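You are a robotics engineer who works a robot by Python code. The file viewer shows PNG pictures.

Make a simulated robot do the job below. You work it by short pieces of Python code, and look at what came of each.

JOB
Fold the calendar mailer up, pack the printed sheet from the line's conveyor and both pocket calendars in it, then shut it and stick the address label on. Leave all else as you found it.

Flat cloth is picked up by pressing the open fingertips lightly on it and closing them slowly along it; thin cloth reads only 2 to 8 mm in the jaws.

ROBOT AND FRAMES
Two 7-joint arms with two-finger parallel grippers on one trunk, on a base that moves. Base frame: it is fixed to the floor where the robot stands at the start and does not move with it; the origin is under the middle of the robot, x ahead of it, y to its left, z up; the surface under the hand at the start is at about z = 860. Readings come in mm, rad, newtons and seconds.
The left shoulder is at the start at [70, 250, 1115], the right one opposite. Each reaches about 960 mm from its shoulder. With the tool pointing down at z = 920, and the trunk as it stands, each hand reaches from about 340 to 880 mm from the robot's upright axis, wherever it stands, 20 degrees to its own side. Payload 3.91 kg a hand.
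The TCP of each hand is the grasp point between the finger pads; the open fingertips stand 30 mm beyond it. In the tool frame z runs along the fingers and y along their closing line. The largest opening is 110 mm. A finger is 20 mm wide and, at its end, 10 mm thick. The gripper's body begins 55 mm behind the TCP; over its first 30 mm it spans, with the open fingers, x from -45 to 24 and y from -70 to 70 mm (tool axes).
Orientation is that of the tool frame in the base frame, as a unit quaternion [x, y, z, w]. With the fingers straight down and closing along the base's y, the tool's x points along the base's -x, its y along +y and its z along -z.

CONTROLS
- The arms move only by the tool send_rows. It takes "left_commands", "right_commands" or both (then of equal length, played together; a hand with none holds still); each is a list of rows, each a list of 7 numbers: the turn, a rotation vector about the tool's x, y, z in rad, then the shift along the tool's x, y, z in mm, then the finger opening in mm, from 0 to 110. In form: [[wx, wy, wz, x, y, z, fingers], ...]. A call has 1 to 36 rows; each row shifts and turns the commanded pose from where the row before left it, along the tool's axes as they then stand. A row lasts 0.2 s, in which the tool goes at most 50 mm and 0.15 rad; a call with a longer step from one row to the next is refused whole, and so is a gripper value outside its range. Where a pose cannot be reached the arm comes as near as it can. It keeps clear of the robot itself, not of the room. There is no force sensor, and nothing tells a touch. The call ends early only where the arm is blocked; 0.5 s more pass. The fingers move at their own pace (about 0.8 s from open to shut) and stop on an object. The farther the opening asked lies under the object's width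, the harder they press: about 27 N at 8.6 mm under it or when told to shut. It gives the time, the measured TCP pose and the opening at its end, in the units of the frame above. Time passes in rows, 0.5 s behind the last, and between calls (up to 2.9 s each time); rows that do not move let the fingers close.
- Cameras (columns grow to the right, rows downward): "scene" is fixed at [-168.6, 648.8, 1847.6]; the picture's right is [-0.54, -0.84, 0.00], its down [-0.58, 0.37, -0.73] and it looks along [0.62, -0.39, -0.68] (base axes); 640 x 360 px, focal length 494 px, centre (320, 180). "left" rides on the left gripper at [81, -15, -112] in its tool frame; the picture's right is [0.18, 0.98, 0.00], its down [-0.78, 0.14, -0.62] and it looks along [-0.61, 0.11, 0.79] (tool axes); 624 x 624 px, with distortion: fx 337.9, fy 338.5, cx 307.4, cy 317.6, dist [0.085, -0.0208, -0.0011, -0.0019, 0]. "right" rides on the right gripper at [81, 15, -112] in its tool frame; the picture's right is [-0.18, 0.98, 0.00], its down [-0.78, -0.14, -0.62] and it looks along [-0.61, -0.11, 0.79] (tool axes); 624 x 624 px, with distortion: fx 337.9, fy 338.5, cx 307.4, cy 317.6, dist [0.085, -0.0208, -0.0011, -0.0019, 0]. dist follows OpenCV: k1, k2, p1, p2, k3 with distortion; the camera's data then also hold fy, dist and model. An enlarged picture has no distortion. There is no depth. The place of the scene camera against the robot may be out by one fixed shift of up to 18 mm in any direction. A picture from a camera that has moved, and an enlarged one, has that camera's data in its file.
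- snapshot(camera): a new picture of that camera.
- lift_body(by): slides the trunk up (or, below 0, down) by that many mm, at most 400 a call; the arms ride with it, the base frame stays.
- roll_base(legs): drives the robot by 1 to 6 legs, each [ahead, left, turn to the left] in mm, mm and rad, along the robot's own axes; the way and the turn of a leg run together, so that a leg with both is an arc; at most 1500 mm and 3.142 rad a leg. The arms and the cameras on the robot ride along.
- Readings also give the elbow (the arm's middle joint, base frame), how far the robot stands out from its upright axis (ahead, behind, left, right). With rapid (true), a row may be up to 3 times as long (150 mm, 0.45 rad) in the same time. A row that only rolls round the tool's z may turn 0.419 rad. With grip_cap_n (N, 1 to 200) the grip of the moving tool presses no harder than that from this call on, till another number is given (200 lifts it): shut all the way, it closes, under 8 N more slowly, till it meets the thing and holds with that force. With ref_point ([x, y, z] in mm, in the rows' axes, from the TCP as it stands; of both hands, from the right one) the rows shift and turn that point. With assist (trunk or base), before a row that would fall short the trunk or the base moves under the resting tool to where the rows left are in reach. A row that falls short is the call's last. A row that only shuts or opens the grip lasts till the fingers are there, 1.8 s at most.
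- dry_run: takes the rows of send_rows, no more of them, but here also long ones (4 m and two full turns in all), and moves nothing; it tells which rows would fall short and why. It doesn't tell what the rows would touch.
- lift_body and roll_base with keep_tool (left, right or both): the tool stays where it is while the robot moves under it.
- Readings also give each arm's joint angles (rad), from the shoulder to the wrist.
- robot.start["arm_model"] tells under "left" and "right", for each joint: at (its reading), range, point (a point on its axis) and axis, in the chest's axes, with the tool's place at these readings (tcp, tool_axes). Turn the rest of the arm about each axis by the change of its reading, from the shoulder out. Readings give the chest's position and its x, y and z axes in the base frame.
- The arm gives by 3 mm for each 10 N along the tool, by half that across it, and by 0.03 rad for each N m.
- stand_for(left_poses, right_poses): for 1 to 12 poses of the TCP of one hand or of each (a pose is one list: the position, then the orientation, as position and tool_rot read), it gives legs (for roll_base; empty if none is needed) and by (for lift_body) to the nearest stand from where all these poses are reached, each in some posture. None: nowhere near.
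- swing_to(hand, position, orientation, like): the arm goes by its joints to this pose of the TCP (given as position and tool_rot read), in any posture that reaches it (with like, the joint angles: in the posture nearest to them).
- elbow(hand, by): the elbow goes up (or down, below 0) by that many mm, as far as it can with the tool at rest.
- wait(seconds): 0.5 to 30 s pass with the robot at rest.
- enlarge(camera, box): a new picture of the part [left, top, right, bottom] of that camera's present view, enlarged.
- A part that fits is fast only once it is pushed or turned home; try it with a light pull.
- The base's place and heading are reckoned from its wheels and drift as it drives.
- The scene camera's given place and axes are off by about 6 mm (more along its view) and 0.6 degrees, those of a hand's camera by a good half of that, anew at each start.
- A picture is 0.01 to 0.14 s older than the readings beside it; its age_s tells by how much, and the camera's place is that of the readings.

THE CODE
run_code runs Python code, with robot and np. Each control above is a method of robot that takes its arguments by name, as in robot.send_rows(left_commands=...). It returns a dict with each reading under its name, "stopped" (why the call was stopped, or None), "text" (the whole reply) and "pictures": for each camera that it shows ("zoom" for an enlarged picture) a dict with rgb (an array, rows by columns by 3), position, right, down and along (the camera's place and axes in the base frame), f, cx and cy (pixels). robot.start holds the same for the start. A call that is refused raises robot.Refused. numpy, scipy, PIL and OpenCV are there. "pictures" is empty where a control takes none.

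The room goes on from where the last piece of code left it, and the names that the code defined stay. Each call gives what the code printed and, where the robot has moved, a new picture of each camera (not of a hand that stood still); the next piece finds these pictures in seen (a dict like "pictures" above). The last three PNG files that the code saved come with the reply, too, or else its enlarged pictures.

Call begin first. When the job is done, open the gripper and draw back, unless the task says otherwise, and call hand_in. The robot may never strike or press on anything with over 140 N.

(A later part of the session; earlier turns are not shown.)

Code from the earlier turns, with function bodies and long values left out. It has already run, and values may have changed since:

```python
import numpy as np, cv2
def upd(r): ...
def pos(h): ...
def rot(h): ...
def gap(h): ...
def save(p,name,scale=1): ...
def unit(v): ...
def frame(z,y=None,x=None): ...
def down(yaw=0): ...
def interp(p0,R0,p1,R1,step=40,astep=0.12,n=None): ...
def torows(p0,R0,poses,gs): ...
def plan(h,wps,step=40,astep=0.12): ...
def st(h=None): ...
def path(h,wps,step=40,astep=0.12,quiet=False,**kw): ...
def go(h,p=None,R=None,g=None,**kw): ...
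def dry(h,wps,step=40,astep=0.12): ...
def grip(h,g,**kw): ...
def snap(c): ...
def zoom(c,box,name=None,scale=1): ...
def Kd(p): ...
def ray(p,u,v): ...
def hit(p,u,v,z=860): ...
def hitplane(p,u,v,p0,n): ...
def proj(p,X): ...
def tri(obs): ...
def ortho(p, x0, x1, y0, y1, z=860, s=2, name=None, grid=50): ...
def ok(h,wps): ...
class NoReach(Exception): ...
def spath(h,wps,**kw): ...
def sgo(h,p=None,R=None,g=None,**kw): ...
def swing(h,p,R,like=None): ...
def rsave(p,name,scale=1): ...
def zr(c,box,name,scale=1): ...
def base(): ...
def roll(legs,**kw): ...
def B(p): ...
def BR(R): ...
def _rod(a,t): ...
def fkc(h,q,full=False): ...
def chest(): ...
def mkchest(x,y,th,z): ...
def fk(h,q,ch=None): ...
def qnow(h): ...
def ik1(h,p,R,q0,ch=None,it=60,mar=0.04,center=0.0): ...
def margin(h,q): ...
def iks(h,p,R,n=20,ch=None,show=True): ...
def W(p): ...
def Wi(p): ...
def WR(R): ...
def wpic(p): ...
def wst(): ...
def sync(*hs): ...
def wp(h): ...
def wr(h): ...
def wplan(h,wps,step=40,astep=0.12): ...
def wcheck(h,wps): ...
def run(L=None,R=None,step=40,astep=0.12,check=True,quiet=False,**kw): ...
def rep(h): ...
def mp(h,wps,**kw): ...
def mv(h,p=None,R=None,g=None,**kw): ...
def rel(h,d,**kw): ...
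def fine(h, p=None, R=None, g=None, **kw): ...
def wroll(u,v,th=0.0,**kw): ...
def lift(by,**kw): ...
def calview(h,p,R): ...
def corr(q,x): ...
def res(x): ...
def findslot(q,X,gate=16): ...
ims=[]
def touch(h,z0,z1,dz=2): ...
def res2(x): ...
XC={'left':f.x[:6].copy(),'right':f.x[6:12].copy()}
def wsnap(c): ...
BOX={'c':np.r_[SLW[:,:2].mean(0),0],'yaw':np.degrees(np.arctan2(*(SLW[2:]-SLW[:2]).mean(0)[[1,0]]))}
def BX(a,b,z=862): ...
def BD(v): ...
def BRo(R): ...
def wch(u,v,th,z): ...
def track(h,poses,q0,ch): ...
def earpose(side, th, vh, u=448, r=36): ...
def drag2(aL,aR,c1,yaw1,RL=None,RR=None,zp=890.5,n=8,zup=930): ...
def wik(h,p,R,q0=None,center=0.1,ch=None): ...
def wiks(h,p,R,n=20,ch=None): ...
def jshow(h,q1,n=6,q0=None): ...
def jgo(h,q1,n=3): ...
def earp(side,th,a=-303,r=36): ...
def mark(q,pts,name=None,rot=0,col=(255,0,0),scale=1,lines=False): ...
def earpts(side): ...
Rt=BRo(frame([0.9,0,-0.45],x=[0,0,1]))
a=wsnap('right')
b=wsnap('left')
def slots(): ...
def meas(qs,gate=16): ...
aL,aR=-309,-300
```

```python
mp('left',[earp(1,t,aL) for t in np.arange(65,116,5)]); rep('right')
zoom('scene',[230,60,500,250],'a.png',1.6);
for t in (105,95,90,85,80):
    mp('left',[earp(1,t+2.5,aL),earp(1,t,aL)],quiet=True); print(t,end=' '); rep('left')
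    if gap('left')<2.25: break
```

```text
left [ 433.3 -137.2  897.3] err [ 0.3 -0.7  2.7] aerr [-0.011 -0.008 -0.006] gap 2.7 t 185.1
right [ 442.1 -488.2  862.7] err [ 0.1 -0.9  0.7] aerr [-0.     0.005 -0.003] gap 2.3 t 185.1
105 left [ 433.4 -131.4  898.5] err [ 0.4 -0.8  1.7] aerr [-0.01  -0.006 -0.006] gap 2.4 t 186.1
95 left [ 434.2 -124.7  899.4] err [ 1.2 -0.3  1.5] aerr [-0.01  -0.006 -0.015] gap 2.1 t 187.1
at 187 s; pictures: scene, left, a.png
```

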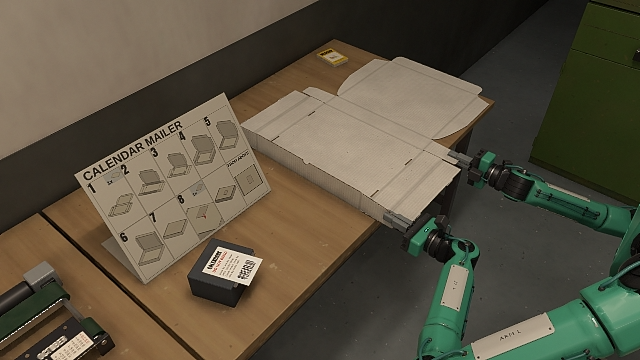

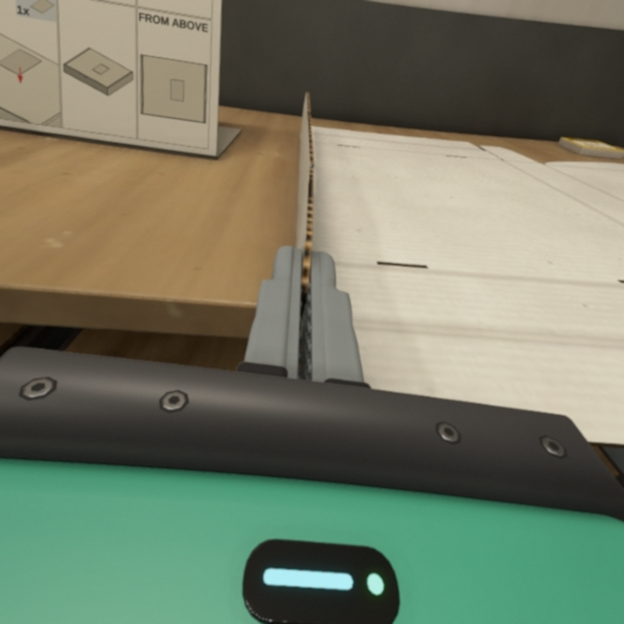

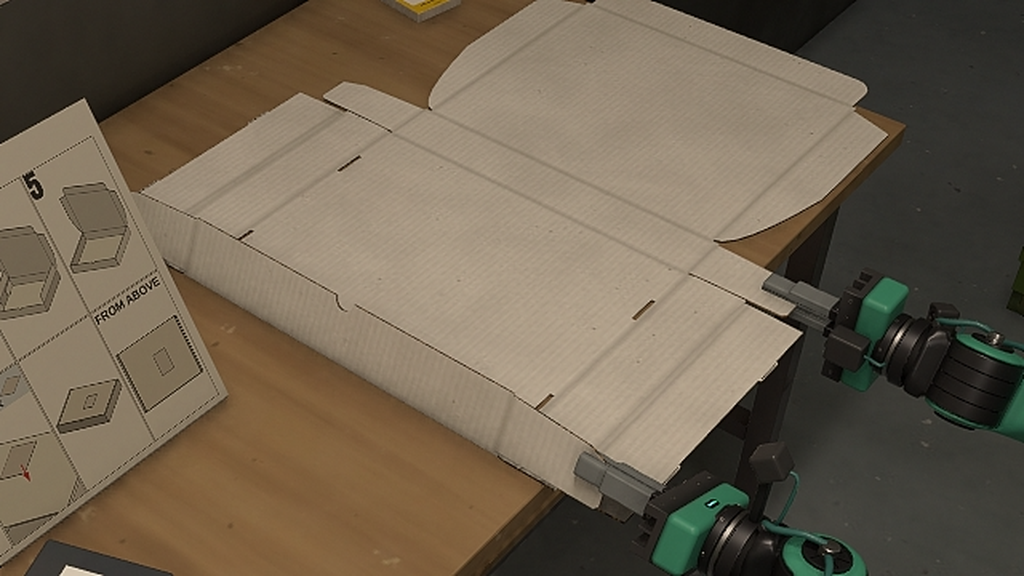

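```python
mp('left',[earp(1,90,aL)],quiet=True)
mv('left',g=40,check=False)
mv('left',*earp(1,90,-375)); sync('left')
upd(robot.wait(seconds=2))
b=wsnap('left')
def wallpts(side,th,a0=-308,a1=308,H=61.5):
    d=np.array([0,side*np.cos(np.radians(th)),np.sin(np.radians(th))])
    return BX(a0,side*165)+BD(5*d),BX(a0,side*165)+BD(45*d),BX(-198,side*165)+BD(H*d),BX(198,side*165)+BD(H*d)
im=b['rgb'].copy()
for th,col in ((90,(255,0,0)),(80,(0,200,0)),(70,(0,0,255))):
    for u,v in proj(b,np.array(wallpts(1,th))): cv2.circle(im,(int(u*16),int(v*16)),24,col,-1,cv2.LINE_AA,4)
save(im[50:400,170:450],'a.png',3)
```

```text
left [ 434.1 -119.8  899.5] err [1.1 1.5 1.5] aerr [-0.002 -0.001  0.005] gap 40.4 t 189.1
left [ 369.4 -122.2  897.2] err [ 2.4 -0.9 -0.8] aerr [-0.002 -0.001  0.002] gap 40.4 t 190.0
at 192 s; pictures: scene, left, a.png
```

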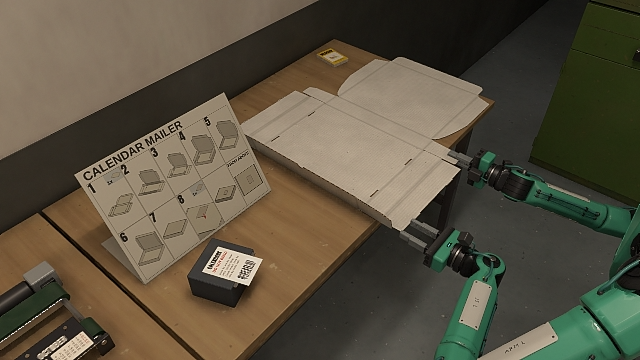

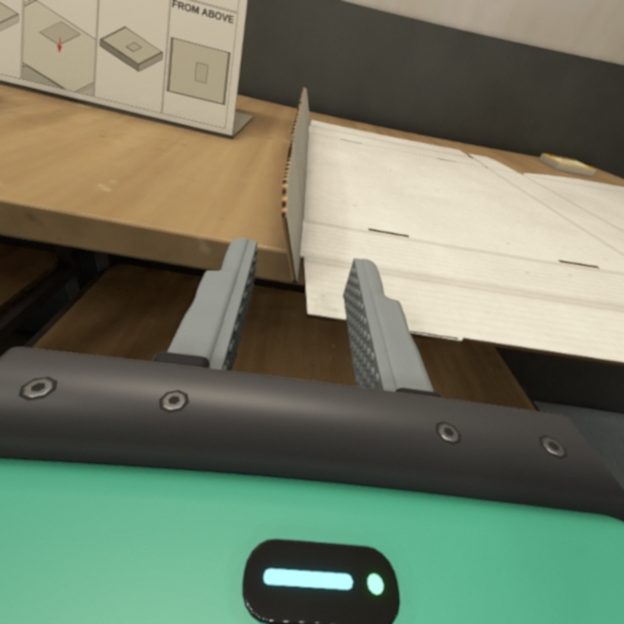

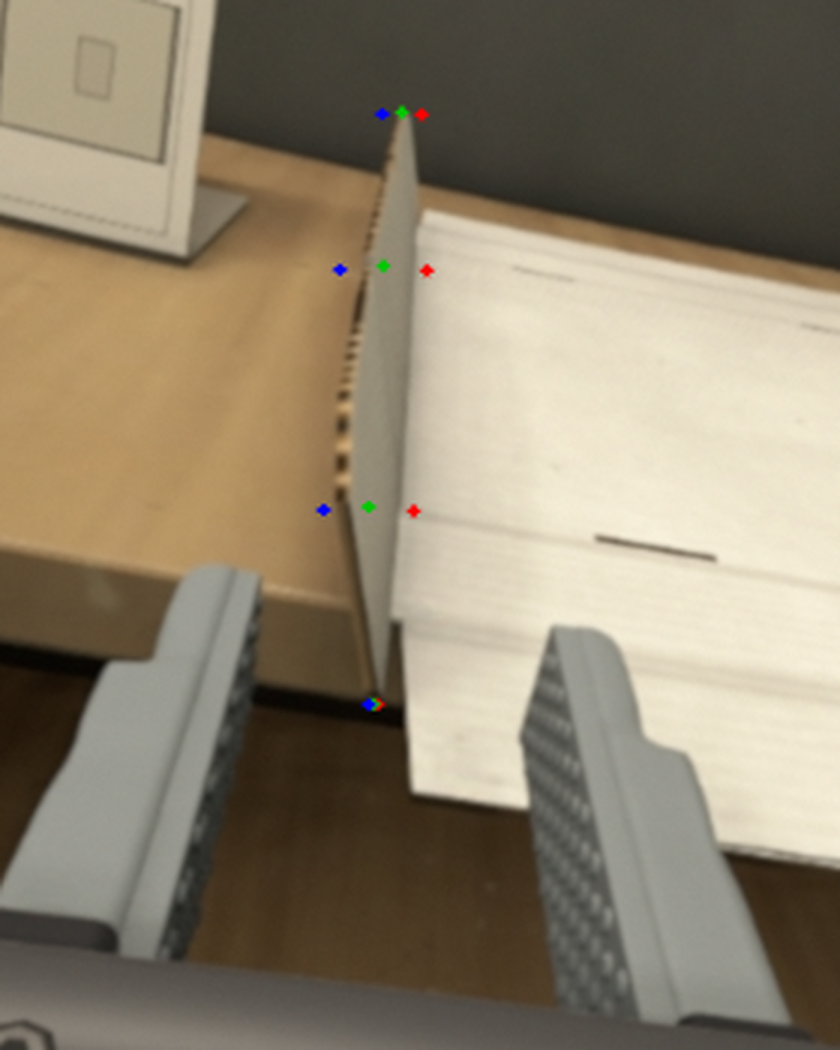

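```python
aL=-305
mv('left',*earp(1,76,-360),quiet=True); sync('left')
mv('left',*earp(1,76,aL),step=15)
mv('left',g=0,check=False)
mp('left',[earp(1,t,aL) for t in np.arange(83,134,5)]); rep('right')
upd(robot.wait(seconds=1))
mp('left',[earp(1,t,aL) for t in np.arange(128,90,-6)])
mv('left',g=40,check=False)
mv('left',*earp(1,90,-375)); sync('left')
upd(robot.wait(seconds=2))
def wallview(h,side,name):
    b=wsnap(h); im=b['rgb'].copy()
    for th,col in ((100,(255,0,255)),(90,(255,0,0)),(80,(0,200,0)),(70,(0,0,255))):
        for u,v in proj(b,np.array(wallpts(side,th))): cv2.circle(im,(int(u*16),int(v*16)),24,col,-1,cv2.LINE_AA,4)
    save(im[50:400,170:450],name,2.2)
wallview('left',1,'a.png')
```

```text
left [ 437.5 -111.6  898.2] err [0.5 0.9 1.3] aerr [ 0.002 -0.001 -0.004] gap 40.4 t 194.2
left [ 438.4 -112.1  899.5] err [1.4 0.4 2.6] aerr [-0.004 -0.003 -0.013] gap 2.3 t 194.7
left [ 436.8 -145.6  892.1] err [-0.2  0.3  3.8] aerr [-0.017 -0.003 -0.018] gap 3.1 t 197.5
right [ 442.1 -487.   862.6] err [0.1 0.3 0.6] aerr [-0.002  0.003 -0.006] gap 2.3 t 197.5
left [ 436.9 -120.8  901.2] err [-0.1  1.8  3.2] aerr [-0.002  0.002 -0.024] gap 2.6 t 200.3
left [ 437.1 -120.1  898.4] err [0.1 2.4 0.4] aerr [ 0.003 -0.003 -0.007] gap 40.4 t 201.1
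left [ 365.4 -120.2  898.3] err [-1.6  1.1  0.3] aerr [ 0.009  0.    -0.008] gap 40.4 t 202.0
at 204 s; pictures: scene, left, a.png
```

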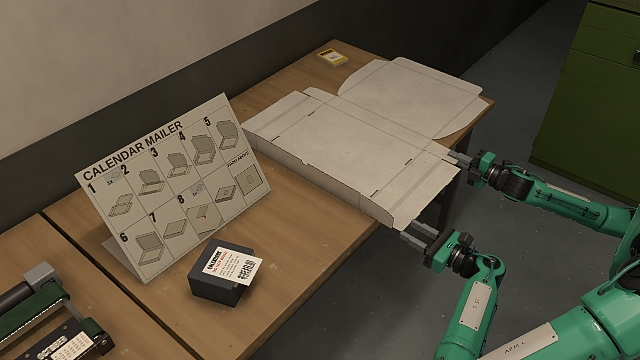

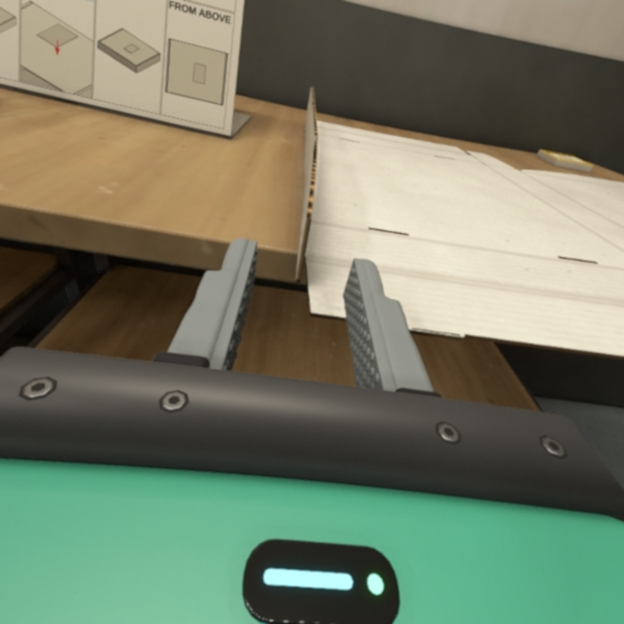

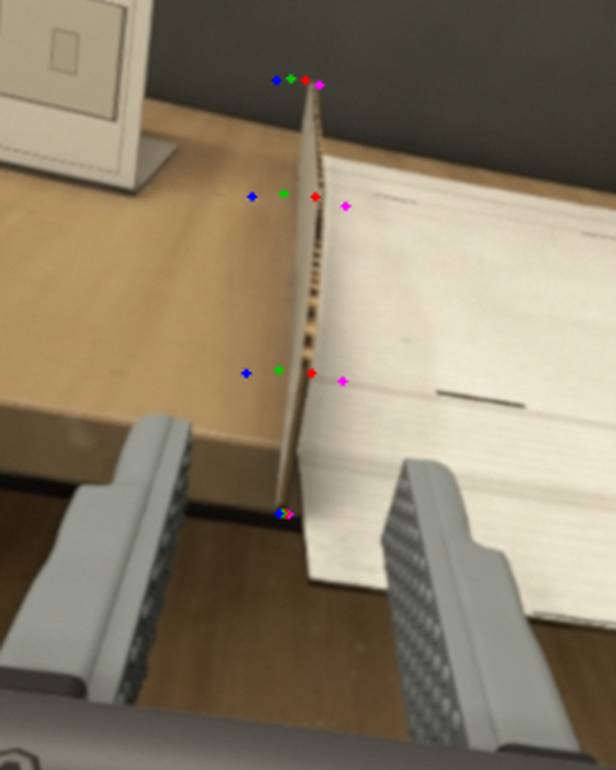

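```python
mv('left',BX(-380,200,960),quiet=True)
for t0 in (10,20,30,40):
    mp('right',[earp(-1,t,aR) for t in (t0-6,t0-3,t0)])
    if gap('right')>8: break
zoom('scene',[230,20,540,250],'a.png',1.6);
```

```text
right [ 442.  -487.7  870.6] err [-0.  -1.   2.3] aerr [ 0.014  0.003 -0.011] gap 2.6 t 205.9
right [ 442.  -487.3  875.4] err [-0.  -2.2  1.1] aerr [ 0.01  -0.002 -0.007] gap 3.7 t 206.8
right [ 441.9 -483.4  881.4] err [-0.1 -0.9  1.4] aerr [ 0.013 -0.002 -0.012] gap 5.7 t 207.8
right [ 441.4 -479.1  886.5] err [-0.6 -0.3  1.4] aerr [ 0.025 -0.    -0.011] gap 6.6 t 208.8
at 209 s; pictures: scene, right, left, a.png
```

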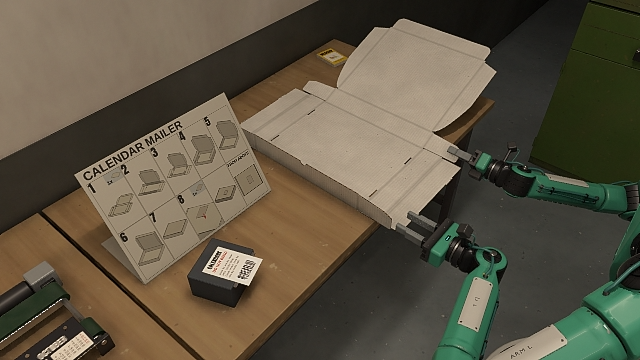

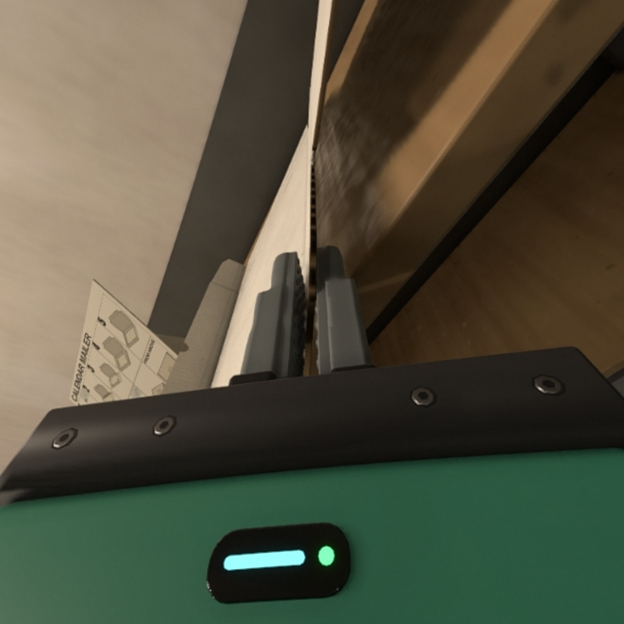

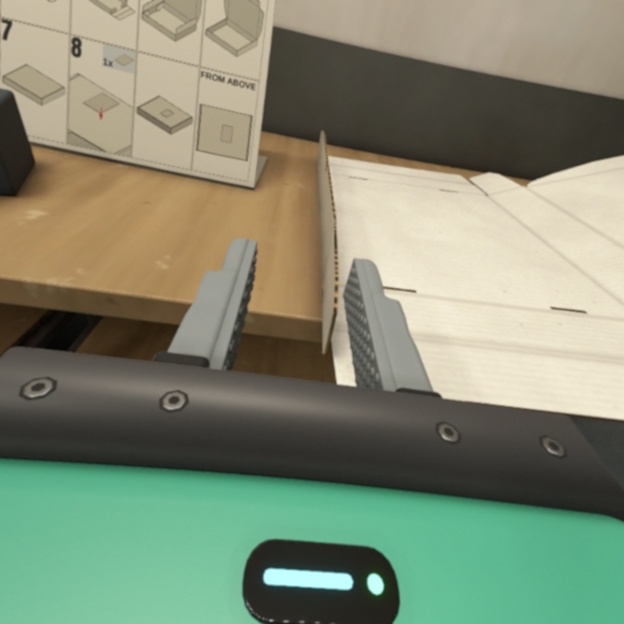

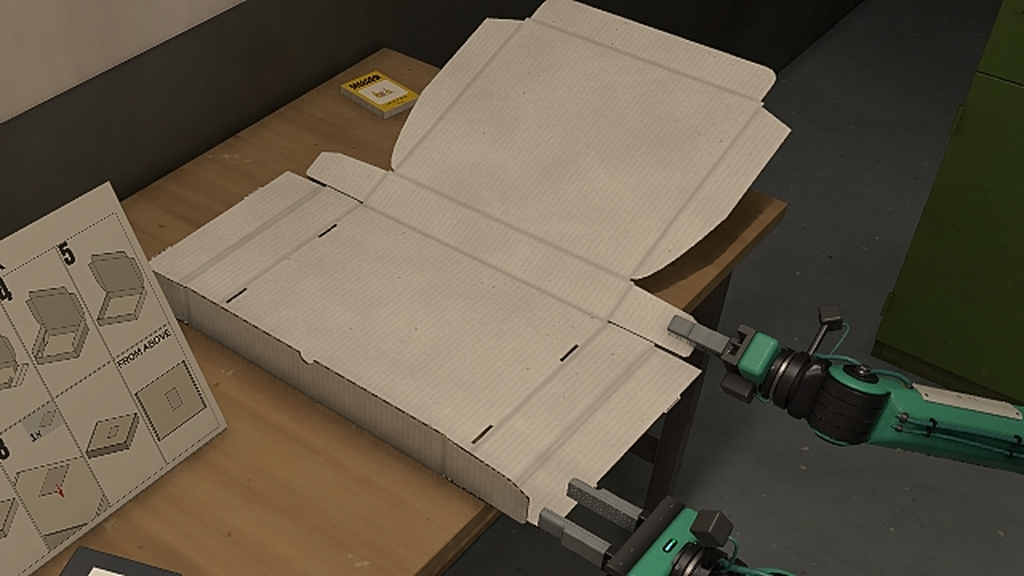

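```python
for t0 in (55,70,85,100,115,127):
    mp('right',[earp(-1,t,aR) for t in np.arange(t0-12,t0+1,3)])
    if gap('right')>9: break
zoom('scene',[200,0,540,250],'a.png',1.6);
```

```text
right [ 441.8 -473.   893. ] err [-0.2 -1.   1.5] aerr [ 0.02  -0.002 -0.008] gap 7.5 t 210.1
right [ 442.  -465.9  896.9] err [-0.  -2.3  1.1] aerr [ 0.017 -0.004 -0.008] gap 7.5 t 211.5
right [ 441.8 -457.1  898.9] err [-0.2 -2.7  1. ] aerr [ 0.016  0.    -0.011] gap 7.6 t 212.9
right [ 442.4 -446.1  899.5] err [ 0.4 -1.   2. ] aerr [ 0.013  0.002 -0.003] gap 2.4 t 214.4
right [ 444.1 -437.3  896.1] err [ 2.1 -1.2  1.5] aerr [ 0.008  0.002 -0.009] gap 2.3 t 215.8
right [ 442.6 -430.9  892.5] err [ 0.6 -1.3  1.7] aerr [ 0.014  0.008 -0.005] gap 2.3 t 217.2
at 217 s; pictures: scene, right, a.png
```

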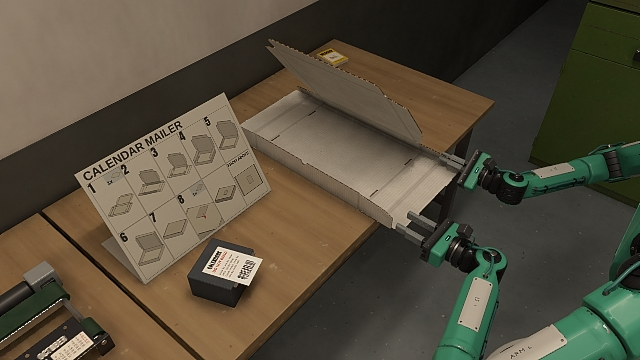

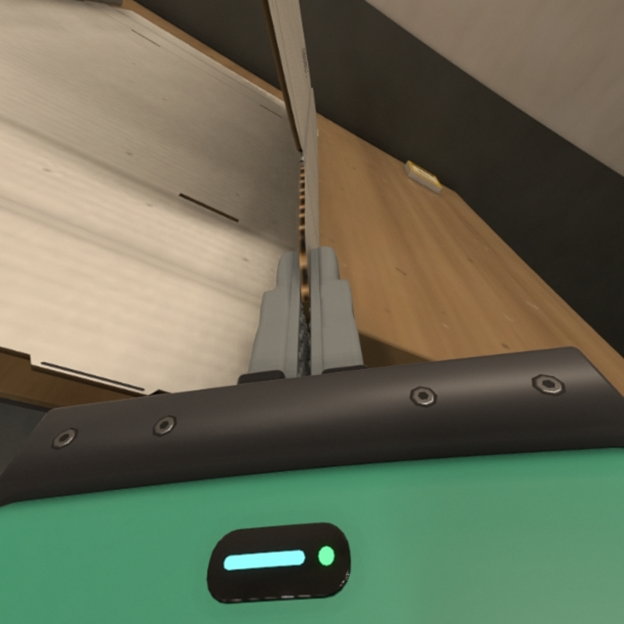

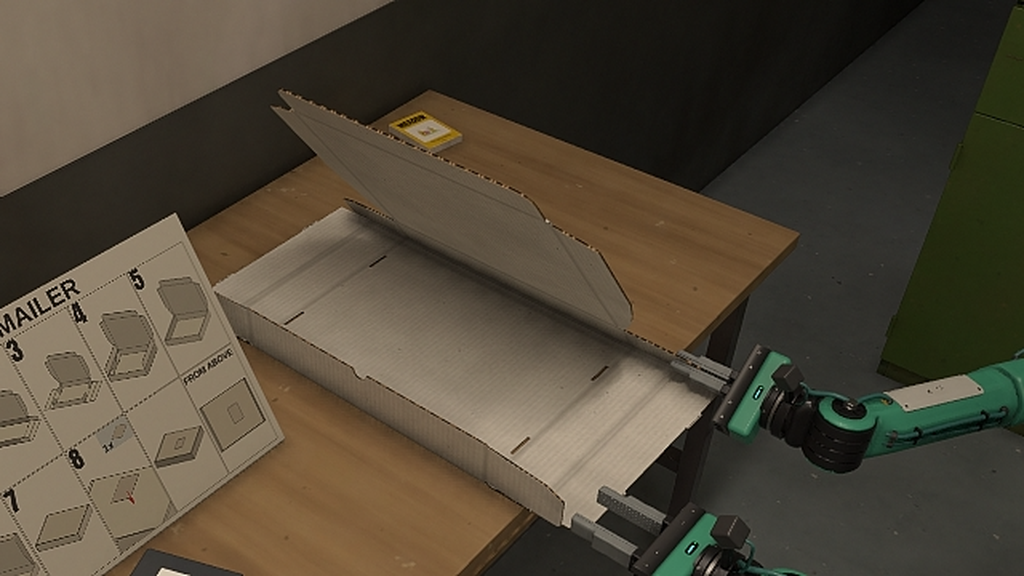

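```python
mp('right',[earp(-1,t,aR) for t in np.arange(125,89,-2.5)])
upd(robot.wait(seconds=1))
mv('right',g=12,check=False); mv('right',g=24,check=False); mv('right',g=40,check=False)
upd(robot.wait(seconds=2))
wallview('right',-1,'a.png')
```

```text
right [ 441.6 -453.7  900.4] err [-0.4 -2.4  2.4] aerr [-0.003 -0.001 -0.002] gap 2.2 t 220.8
right [ 441.1 -453.2  900.5] err [-0.9 -1.9  2.5] aerr [-0.003  0.002 -0.005] gap 12.4 t 222.3
right [ 441.  -453.1  900.5] err [-1.  -1.8  2.5] aerr [ 0.001 -0.002 -0.004] gap 24.5 t 222.9
right [ 441.1 -453.4  900.5] err [-0.9 -2.1  2.5] aerr [ 0.003 -0.    -0.005] gap 40.3 t 223.2
at 225 s; pictures: scene, right, a.png
```

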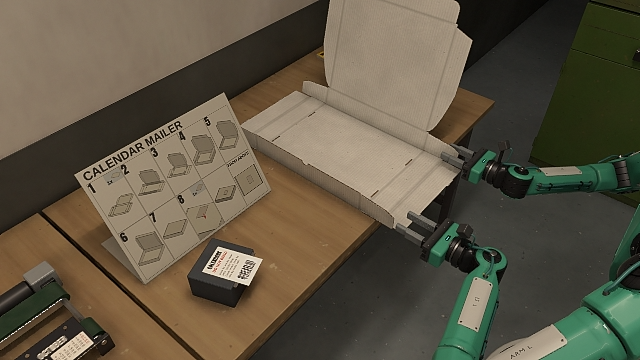

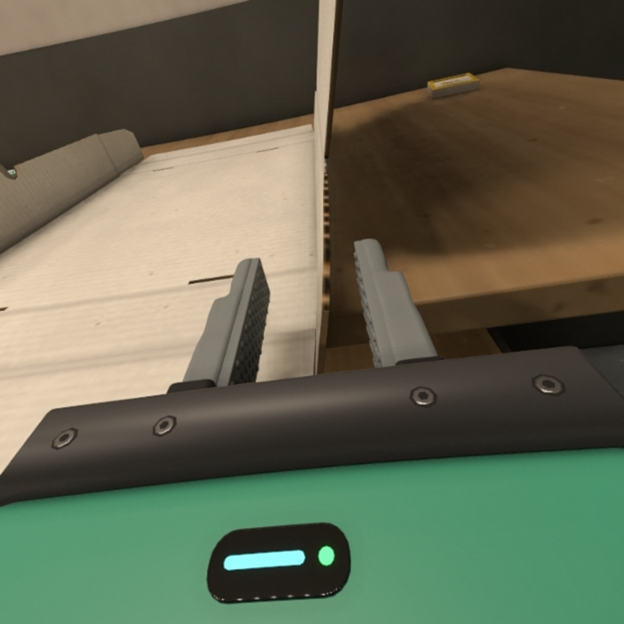

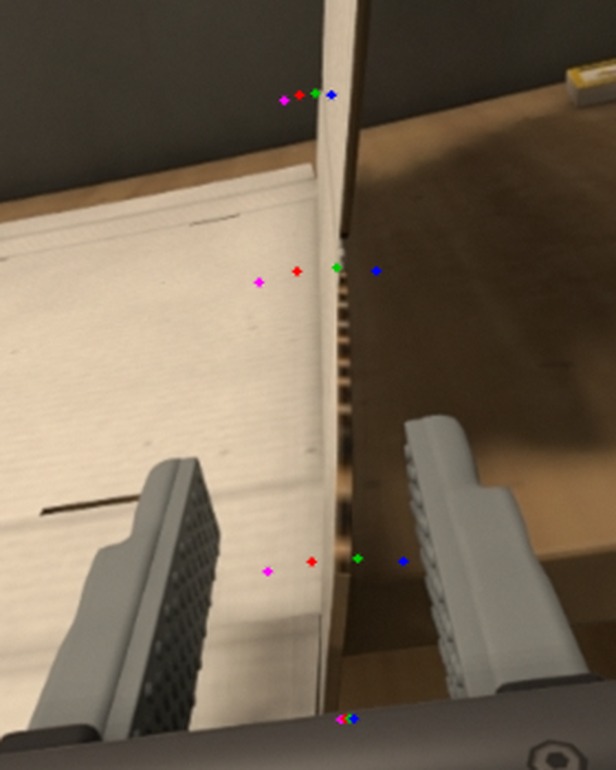

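```python
mv('right',*earp(-1,81,aR),quiet=True)
mv('right',g=14,check=False,quiet=True); mv('right',g=0,check=False)
mp('right',[earp(-1,t,aR) for t in list(np.arange(84,130,3))+[131,132,133]])
upd(robot.wait(seconds=1))
mp('right',[earp(-1,t,aR) for t in np.arange(130,89,-2.5)])
upd(robot.wait(seconds=1))
mv('right',g=12,check=False,quiet=True); mv('right',g=24,check=False,quiet=True); mv('right',g=40,check=False)
mv('right',*earp(-1,90,-375)); sync()
upd(robot.wait(seconds=2))
wallview('right',-1,'a.png')
```

```text
right [ 441.3 -457.9  899.3] err [-0.7 -1.   1.7] aerr [ 0.    -0.003 -0.004] gap 2.2 t 227.1
right [ 441.1 -427.2  891.4] err [-0.9 -0.4  3.1] aerr [ 0.005 -0.    -0.008] gap 2.2 t 231.2
right [ 442.6 -451.6  902.4] err [ 0.6 -0.3  4.4] aerr [-0.001  0.002 -0.004] gap 2.1 t 236.0
right [ 441.6 -452.5  902.2] err [-0.4 -1.2  4.2] aerr [ 0.004 -0.002 -0.004] gap 40.2 t 238.7
right [ 366.4 -453.4  902.4] err [-0.6 -2.1  4.4] aerr [ 0.003 -0.002  0.001] gap 40.2 t 239.6
at 242 s; pictures: scene, right, a.png
```

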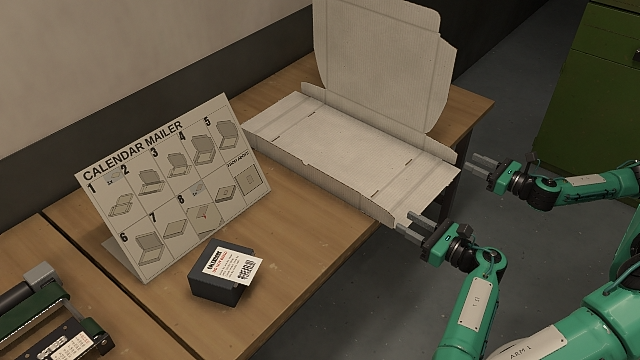

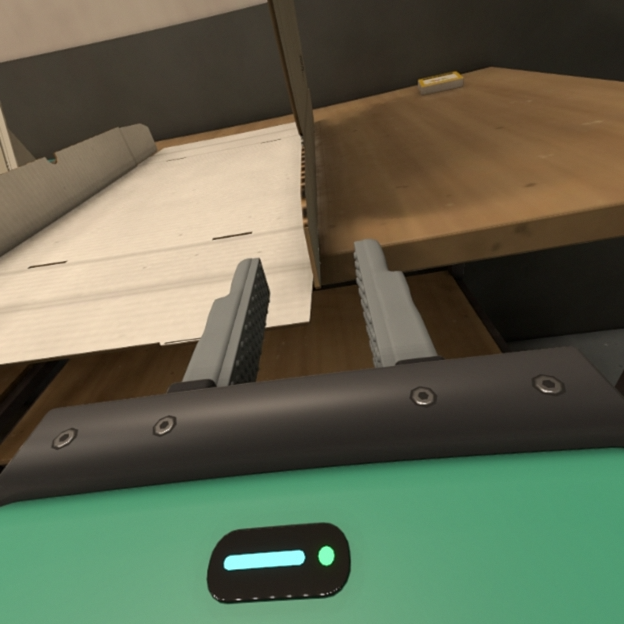

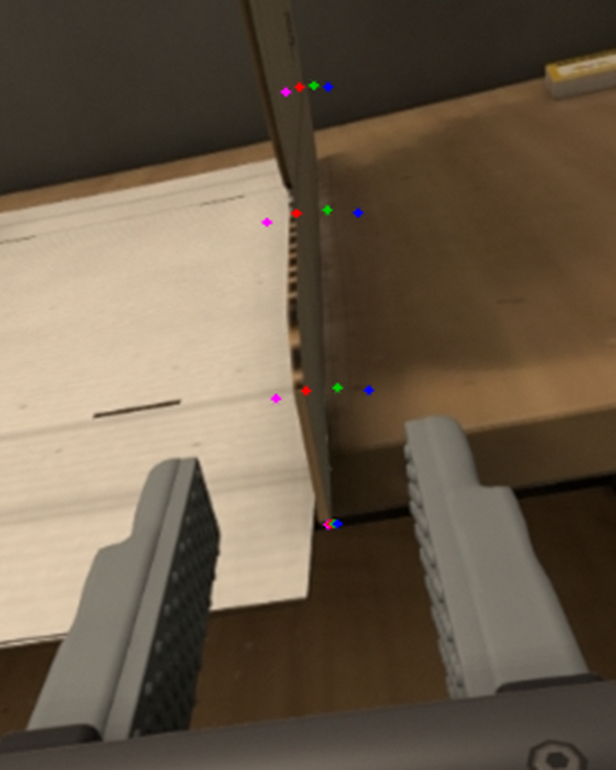

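```python
def earfold(side,phi,end=-1,r=78,zt=888,tilt=0,camout=True):
    # end=-1: near end; returns TCP pose with the fingertips at height zt on the flap
    d=np.array([end*np.cos(np.radians(phi)),-side*np.sin(np.radians(phi)),0])
    t=np.radians(tilt); z=-np.cos(t)*np.array([0,0,1.])-np.sin(t)*d
    tip=BX(end*198,side*165,zt)+BD(r*d)
    R=BRo(frame(z,x=d if camout else -d))
    return tip-30*R.apply([0,0,1]),R
wst()
ch=wch(-30,-286,0,1170)
for h,side,tilt in (('left',1,0),('right',-1,35)):
  for camout in (True,False):
    ps=[earfold(side,p,tilt=tilt,camout=camout) for p in range(0,141,20)]
    sols=iks(h,W(ps[0][0]),WR(ps[0][1]),n=14,ch=ch,show=False); print(h,camout)
    for s in sols[:4]:
        o=track(h,ps,s,ch); print('  ',s.round(2),'->',o[-1][0].round(2),'mm %.2f'%min(margin(h,x[0]) for x in o),'err %.1f'%max(x[1] for x in o),'elbow',Wi(fk(h,s,ch)[2][3]).round())
```

```text
left [363.723 -84.483 959.2  ] z [ 1.    -0.008  0.001] y [-0.008 -1.    -0.008] gap 40.4 q [ 0.803  0.934 -1.447  2.313 -0.686 -1.358 -1.513]
right [ 366.196 -453.546  902.2  ] z [ 1.    -0.004  0.002] y [-0.004 -1.    -0.004] gap 40.2 q [ 0.192  0.642 -0.867  2.189 -0.902 -1.058 -1.785]
base [-169.738 -287.275] 0.005121041362364853 chest z 1170.6
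left True
   [ 1.57  0.76 -1.76  2.05 -1.65  1.41 -1.85] -> [ 1.56  0.5  -1.73  1.55 -1.57  1.41  0.35] mm 0.46 err 0.0 elbow [ 348.  224. 1170.]
   [ 1.39  0.77 -1.54  2.05  1.42 -1.55  1.28] -> [ 0.81  0.2  -0.56  1.48  0.62 -1.97  2.96] mm 0.04 err 45.2 elbow [ 340.  227. 1119.]
left False
   [ 1.63  0.75 -1.82  2.05 -1.63  1.37  1.3 ] -> [ 0.81  0.2  -0.56  1.48 -2.52  1.97  2.96] mm 0.04 err 45.1 elbow [ 349.  222. 1185.]
   [ 1.43  0.77 -1.58  2.05  1.43 -1.52 -1.86] -> [ 1.43  0.5  -1.53  1.55  1.45 -1.54  0.35] mm 0.46 err 0.0 elbow [ 342.  227. 1130.]
right True
   [ 1.36  0.83 -1.71  2.38 -2.49  1.5  -1.51] -> [ 1.59  0.12 -1.95  0.98 -1.26  1.88  0.12] mm 0.13 err 0.0 elbow [ 322. -819. 1109.]
   [ 0.93  0.8  -1.24  2.38  0.55 -1.67  1.37] -> [ 1.75 -0.08 -2.53  0.83  2.4  -1.71  2.96] mm 0.04 err 18.8 elbow [ 283. -811. 1002.]
   [ 0.3   0.35 -0.52  2.38  0.14 -1.94  0.65] -> [ 1.41 -0.36 -2.53  0.07  2.21 -1.97  2.81] mm 0.04 err 88.5 elbow [ 175. -663.  813.]
   [ 0.07 -0.36 -0.13  2.38  2.75  1.83  2.96] -> [ 0.54 -0.36 -0.07  2.1   0.93  1.97  2.96] mm 0.04 err 384.2 elbow [  91. -393.  800.]
right False
   [ 1.32  0.83 -1.66  2.38 -2.5   1.51  1.6 ] -> [ 1.75 -0.08 -2.53  0.83 -0.74  1.71  2.96] mm 0.04 err 18.7 elbow [ 319. -820. 1098.]
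   [ 1.19  0.84 -1.52  2.38  0.62 -1.57 -1.61] -> [ 1.51  0.14 -1.78  0.98  1.73 -1.97  0.14] mm 0.04 err 0.0 elbow [ 307. -820. 1066.]
   [ 0.08 -0.31 -0.15  2.38  2.78  1.85 -0.13] -> [ 1.34 -0.31  0.01  0.07  2.82  1.97  2.72] mm 0.04 err 99.1 elbow [  94. -411.  793.]
   [ 0.07 -0.36 -0.13  2.38 -0.39 -1.83  2.96] -> [ 0.54 -0.36 -0.07  2.1  -2.21 -1.97  2.96] mm 0.04 err 384.2 elbow [  91. -393.  800.]
at 242 s; pictures: none, as the robot has not moved
```

```python
run(L=[([340,-80,1000],None)],R=[([330,-470,1000],None)],quiet=True)
lift(70)
Rv=frame([0.55,0,-0.83],x=[1,0,0])
run(L=[([320,-120,1080],Rv,30)],R=[([300,-460,1080],Rv,30)],quiet=True)
wroll(-30,-286); wst()
run(L=[([480,-160,1040],frame([0.3,0,-1],x=[1,0,0]))],R=[([440,-400,1040],frame([0.45,0,-1],x=[1,0,0]))],quiet=True); sync()
a=wsnap('right'); b=wsnap('left')
def boxpts(): return np.r_[slots(),[BX(-198,165,923.5),BX(-198,-165,925),BX(-308,165,907),BX(-308,-165,907),BX(-200,165),BX(-200,-165),BX(-330,160),BX(-330,-160)]]
save(np.concatenate([mark(b,boxpts()),mark(a,boxpts())],1)[:420],'a.png',1.2)
meas([b,a])
```

```text
chest z 1239.6
DRY: right hand would fall short: row 1 (row 1: joint 4 at its end (1 is at the shoulder); short by 28.0 mm and 0.785 rad; another posture of the arm reaches the last pose; with assist the robot looks for a place from which the rows are in reach)
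Traceback (most recent call last):
  File "code53", line 5, in <module>
    run(L=[([320,-120,1080],Rv,30)],R=[([300,-460,1080],Rv,30)],quiet=True)
    ~~~^^^^^^^^^^^^^^^^^^^^^^^^^^^^^^^^^^^^^^^^^^^^^^^^^^^^^^^^^^^^^^^^^^^^
NoReach
at 244 s; pictures: scene, right, left
```

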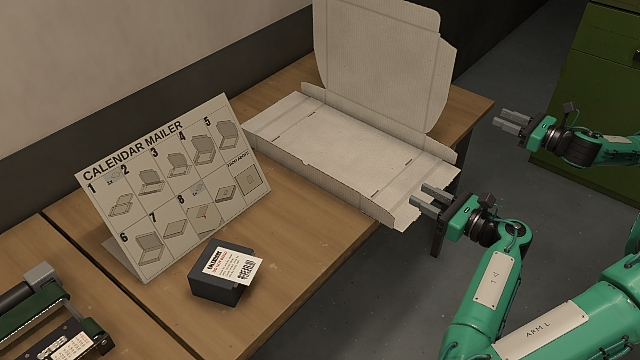

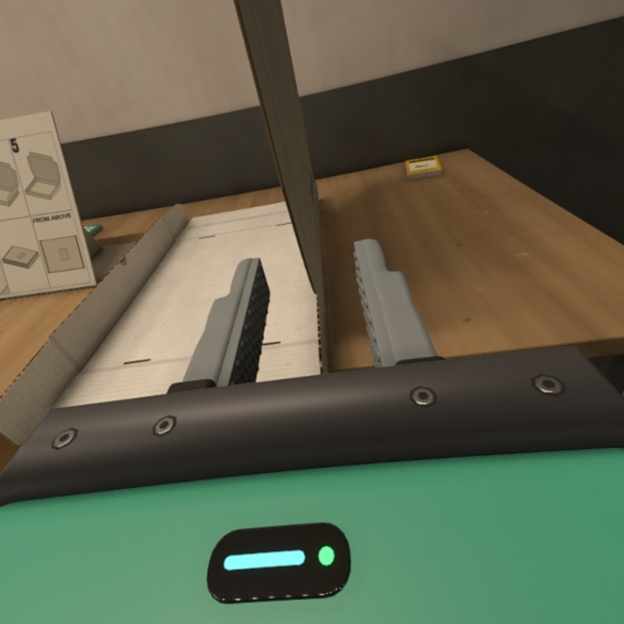

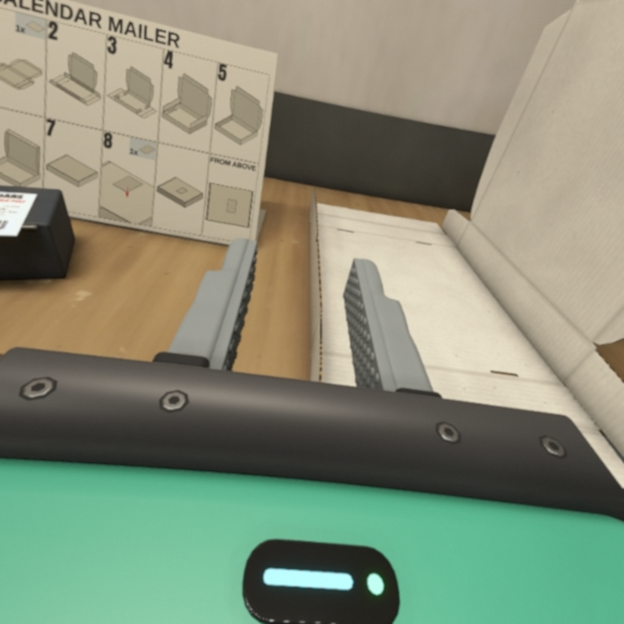

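```python
Rv=frame([0.45,0,-0.89],x=[1,0,0])
run(L=[([310,-120,1000],Rv,30)],R=[([300,-440,1000],Rv,30)],quiet=True)
wroll(-30,-286); wst()
run(L=[([480,-160,1040],frame([0.3,0,-1],x=[1,0,0]))],R=[([430,-380,1030],frame([0.45,0,-1],x=[1,0,0]))],quiet=True); sync()
a=wsnap('right'); b=wsnap('left')
def boxpts(): return np.r_[slots(),[BX(-198,165,923.5),BX(-198,-165,925),BX(-308,165,907),BX(-308,-165,907),BX(-200,165),BX(-200,-165),BX(-330,160),BX(-330,-160)]]
save(np.concatenate([mark(b,boxpts()),mark(a,boxpts())],1)[:420],'a.png',1.2)
meas([b,a])
```

```text
base W [ -28.612 -289.171] 0.007
left [ 452.312 -120.609  998.5  ] z [ 0.449 -0.004 -0.894] y [-0.003 -1.     0.003] gap 30.3 q [ 1.018  0.791 -1.197  2.335  0.798 -1.712 -1.799]
right [ 441.775 -440.403 1000.   ] z [ 0.449  0.    -0.893] y [-0. -1. -0.] gap 30.3 q [ 0.616  0.552 -0.764  2.365  0.55  -2.011 -2.087]
base [ -28.612 -289.171] 0.007121041362364855 chest z 1240.9
0 [ 545.5 -201.6  862.5] [-1.9 -4.1  0. ]
1 [ 544.1 -380.1  862.5] [-3.3 -5.   0. ]
0 [ 550.4 -195.9  862.5] [3.  1.6 0. ]
1 [ 549.6 -375.1  862.5] [2.2 0.  0. ]
at 250 s; pictures: scene, right, left, a.png
```

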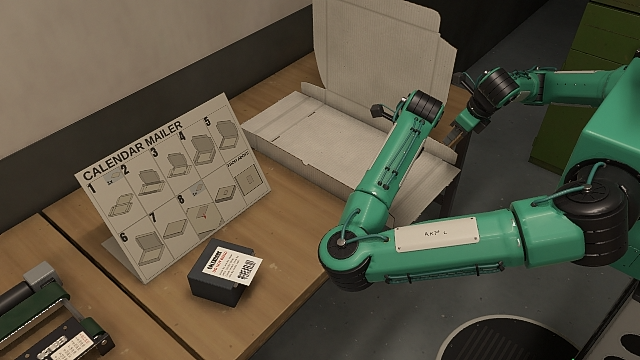

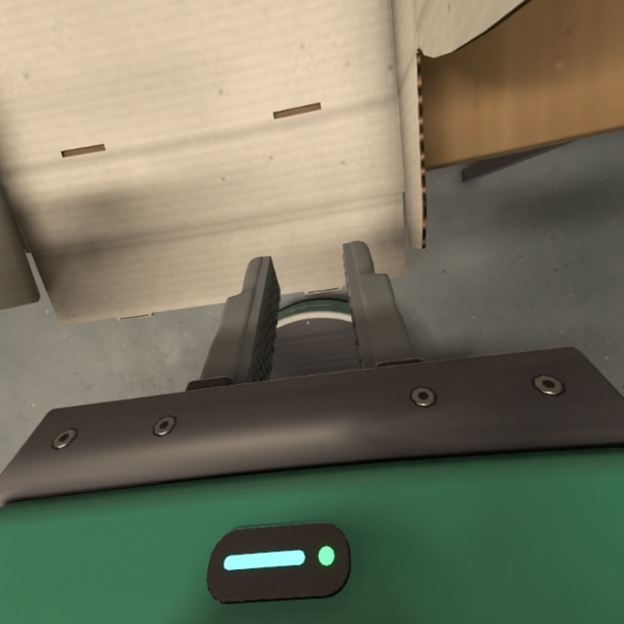

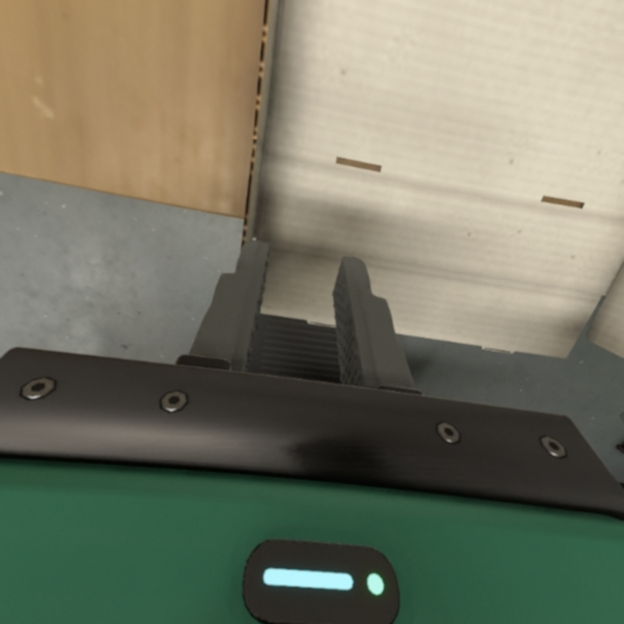

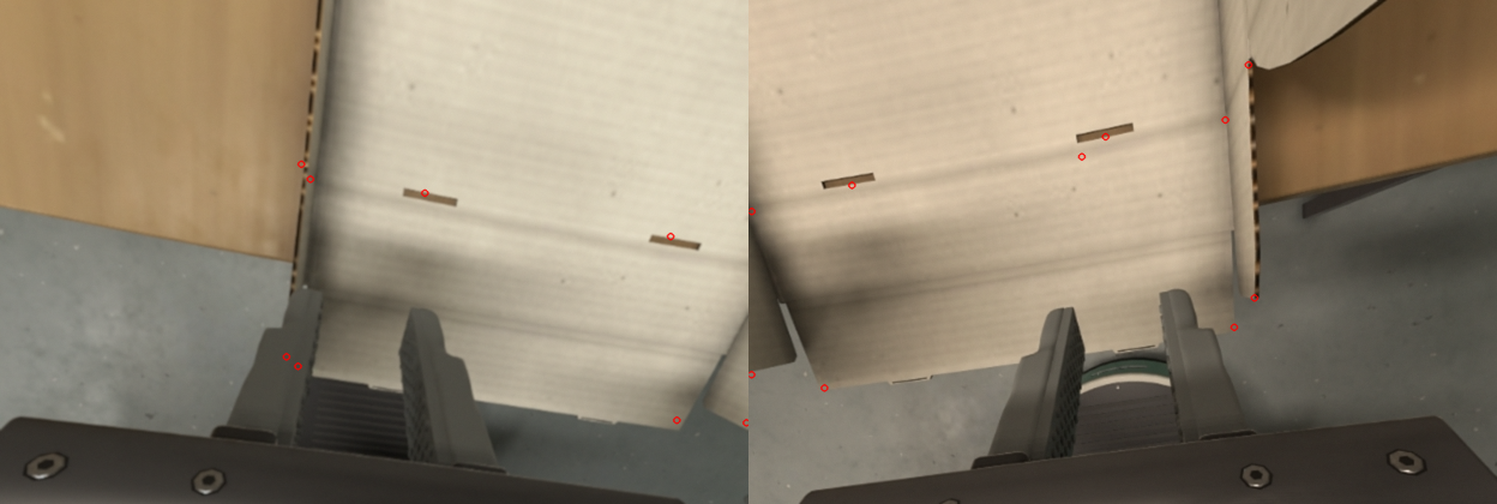

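```python
CAL2={'left':[],'right':[]}
def cv2view(h,p=None,R=None):
    if p is not None:
        try: mv(h,p,R,quiet=True); sync(h)
        except NoReach: return
    CAL2[h].append(wpic(snap(h)))
cv2view('left'); cv2view('right')
mv('right',[380,-560,1030],quiet=True)
for p,R in [([520,-200,1020],down(-170)),([560,-230,1020],down(-100)),([500,-250,1030],down(-20)),([540,-240,1080],frame([0.2,-0.1,-1],x=[-0.7,-0.7,0])),([560,-200,1050],down(-60))]:
    if abs(R.as_euler('zyx')[0])>9: pass
    cv2view('left',p,R)
mv('left',[460,-20,1050],down(-120),quiet=True); wst()
for p,R in [([410,-330,1020],frame([0.3,0,-1],x=[1,0,0])),([500,-280,1000],down(130)),([520,-280,1000],down(80)),([480,-280,1000],down(40))]:
    cv2view('right',p,R)
wst()
OB2=[]; ims=[]
for h in CAL2:
    for k,q in enumerate(CAL2[h]):
        im=q['rgb'].copy()
        for j,X in enumerate(slots()):
            uv=findslot(corr(q,XC[h]),X,20)
            if uv is not None: OB2.append((h,k,j,uv)); cv2.circle(im,(int(uv[0]),int(uv[1])),8,(255,0,0),1)
        ims.append(im[:400])
while len(ims)%4: ims.append(ims[0]*0)
save(np.concatenate([np.concatenate(ims[i:i+4],1) for i in range(0,len(ims),4)],0),'a.png',0.55)
```

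```text
DRY: right hand would fall short: row 1 (row 1: joint 4 at its end (1 is at the shoulder); short by 58.0 mm and 0.0 rad; the last pose is in reach with the trunk moved by 100.0 mm; with assist the robot looks for a place from which the rows are in reach)
Traceback (most recent call last):
  File "code55", line 9, in <module>
    mv('right',[380,-560,1030],quiet=True)
    ~~^^^^^^^^^^^^^^^^^^^^^^^^^^^^^^^^^^^^
NoReach
at 250 s; pictures: scene
```

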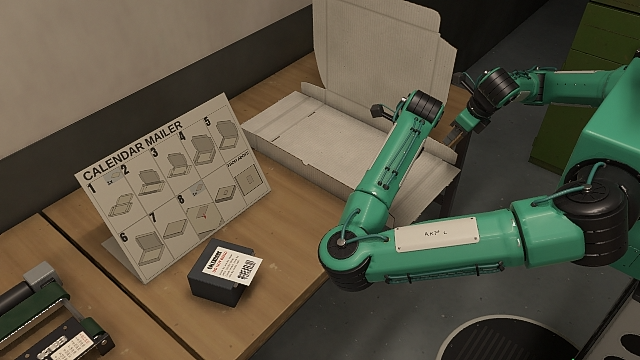

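```python
lift(130,keep_tool='both'); wst()
mp('right',[([400,-400,1020],None),([400,-600,1020],None)],quiet=True)
for p,R in [([520,-200,1020],down(-170)),([560,-230,1020],down(-100)),([560,-200,1050],down(-60)),([500,-250,1030],down(-20)),([540,-240,1080],frame([0.2,-0.1,-1],x=[-0.7,-0.7,0]))]:
    cv2view('left',p,R)
mv('left',[460,0,1050],down(-120),quiet=True); wst()
mp('right',[([400,-330,1020],None)],quiet=True)
for p,R in [([410,-330,1020],frame([0.3,0,-1],x=[1,0,0])),([500,-280,1000],down(130)),([520,-280,1000],down(80)),([480,-280,1000],down(40))]:
    cv2view('right',p,R)
wst()
OB2=[]; ims=[]
for h in CAL2:
    for k,q in enumerate(CAL2[h]):
        im=q['rgb'].copy()
        for j,X in enumerate(slots()):
            uv=findslot(corr(q,XC[h]),X,20)
            if uv is not None: OB2.append((h,k,j,uv)); cv2.circle(im,(int(uv[0]),int(uv[1])),8,(255,0,0),1)
        ims.append(im[:400])
while len(ims)%4: ims.append(ims[0]*0)
save(np.concatenate([np.concatenate(ims[i:i+4],1) for i in range(0,len(ims),4)],0),'a.png',0.55)
```

```text
chest z 1369.8
left [ 480.964 -159.161 1039.1  ] z [ 0.288 -0.005 -0.958] y [-0.002 -1.     0.005] gap 30.3 q [ 1.002  0.663 -1.339  2.072  0.834 -1.587 -1.827]
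right [ 428.208 -379.502 1029.3  ] z [ 0.413 -0.    -0.911] y [-0.002 -1.    -0.001] gap 30.3 q [ 0.78   0.579 -1.265  2.218  0.511 -1.738 -1.765]
base [ -28.833 -289.204] 0.007121041362364855 chest z 1369.8
left [ 458.85    -1.258 1049.1  ] z [-0.004 -0.001 -1.   ] y [ 0.868 -0.497 -0.003] gap 30.3 q [ 0.951  1.005 -1.185  2.039  1.222 -1.58  -1.126]
right [ 399.721 -601.154 1022.3  ] z [ 0.414  0.002 -0.91 ] y [-0.001 -1.    -0.003] gap 30.3 q [ 0.654  1.271 -1.183  2.36   0.637 -1.22  -1.95 ]
base [ -28.833 -289.204] 0.007121041362364855 chest z 1370.6
left [ 458.84    -0.309 1048.7  ] z [-0.001 -0.003 -1.   ] y [ 0.868 -0.497  0.   ] gap 30.3 q [ 0.951  1.007 -1.185  2.042  1.222 -1.58  -1.122]
right [ 478.553 -280.053  998.3  ] z [-0.001 -0.006 -1.   ] y [-0.642  0.767 -0.004] gap 30.3 q [ 0.857  0.257 -1.178  1.716  0.892 -1.801  0.545]
base [ -28.833 -289.204] 0.007121041362364855 chest z 1371.7
at 280 s; pictures: scene, right, left, a.png
```

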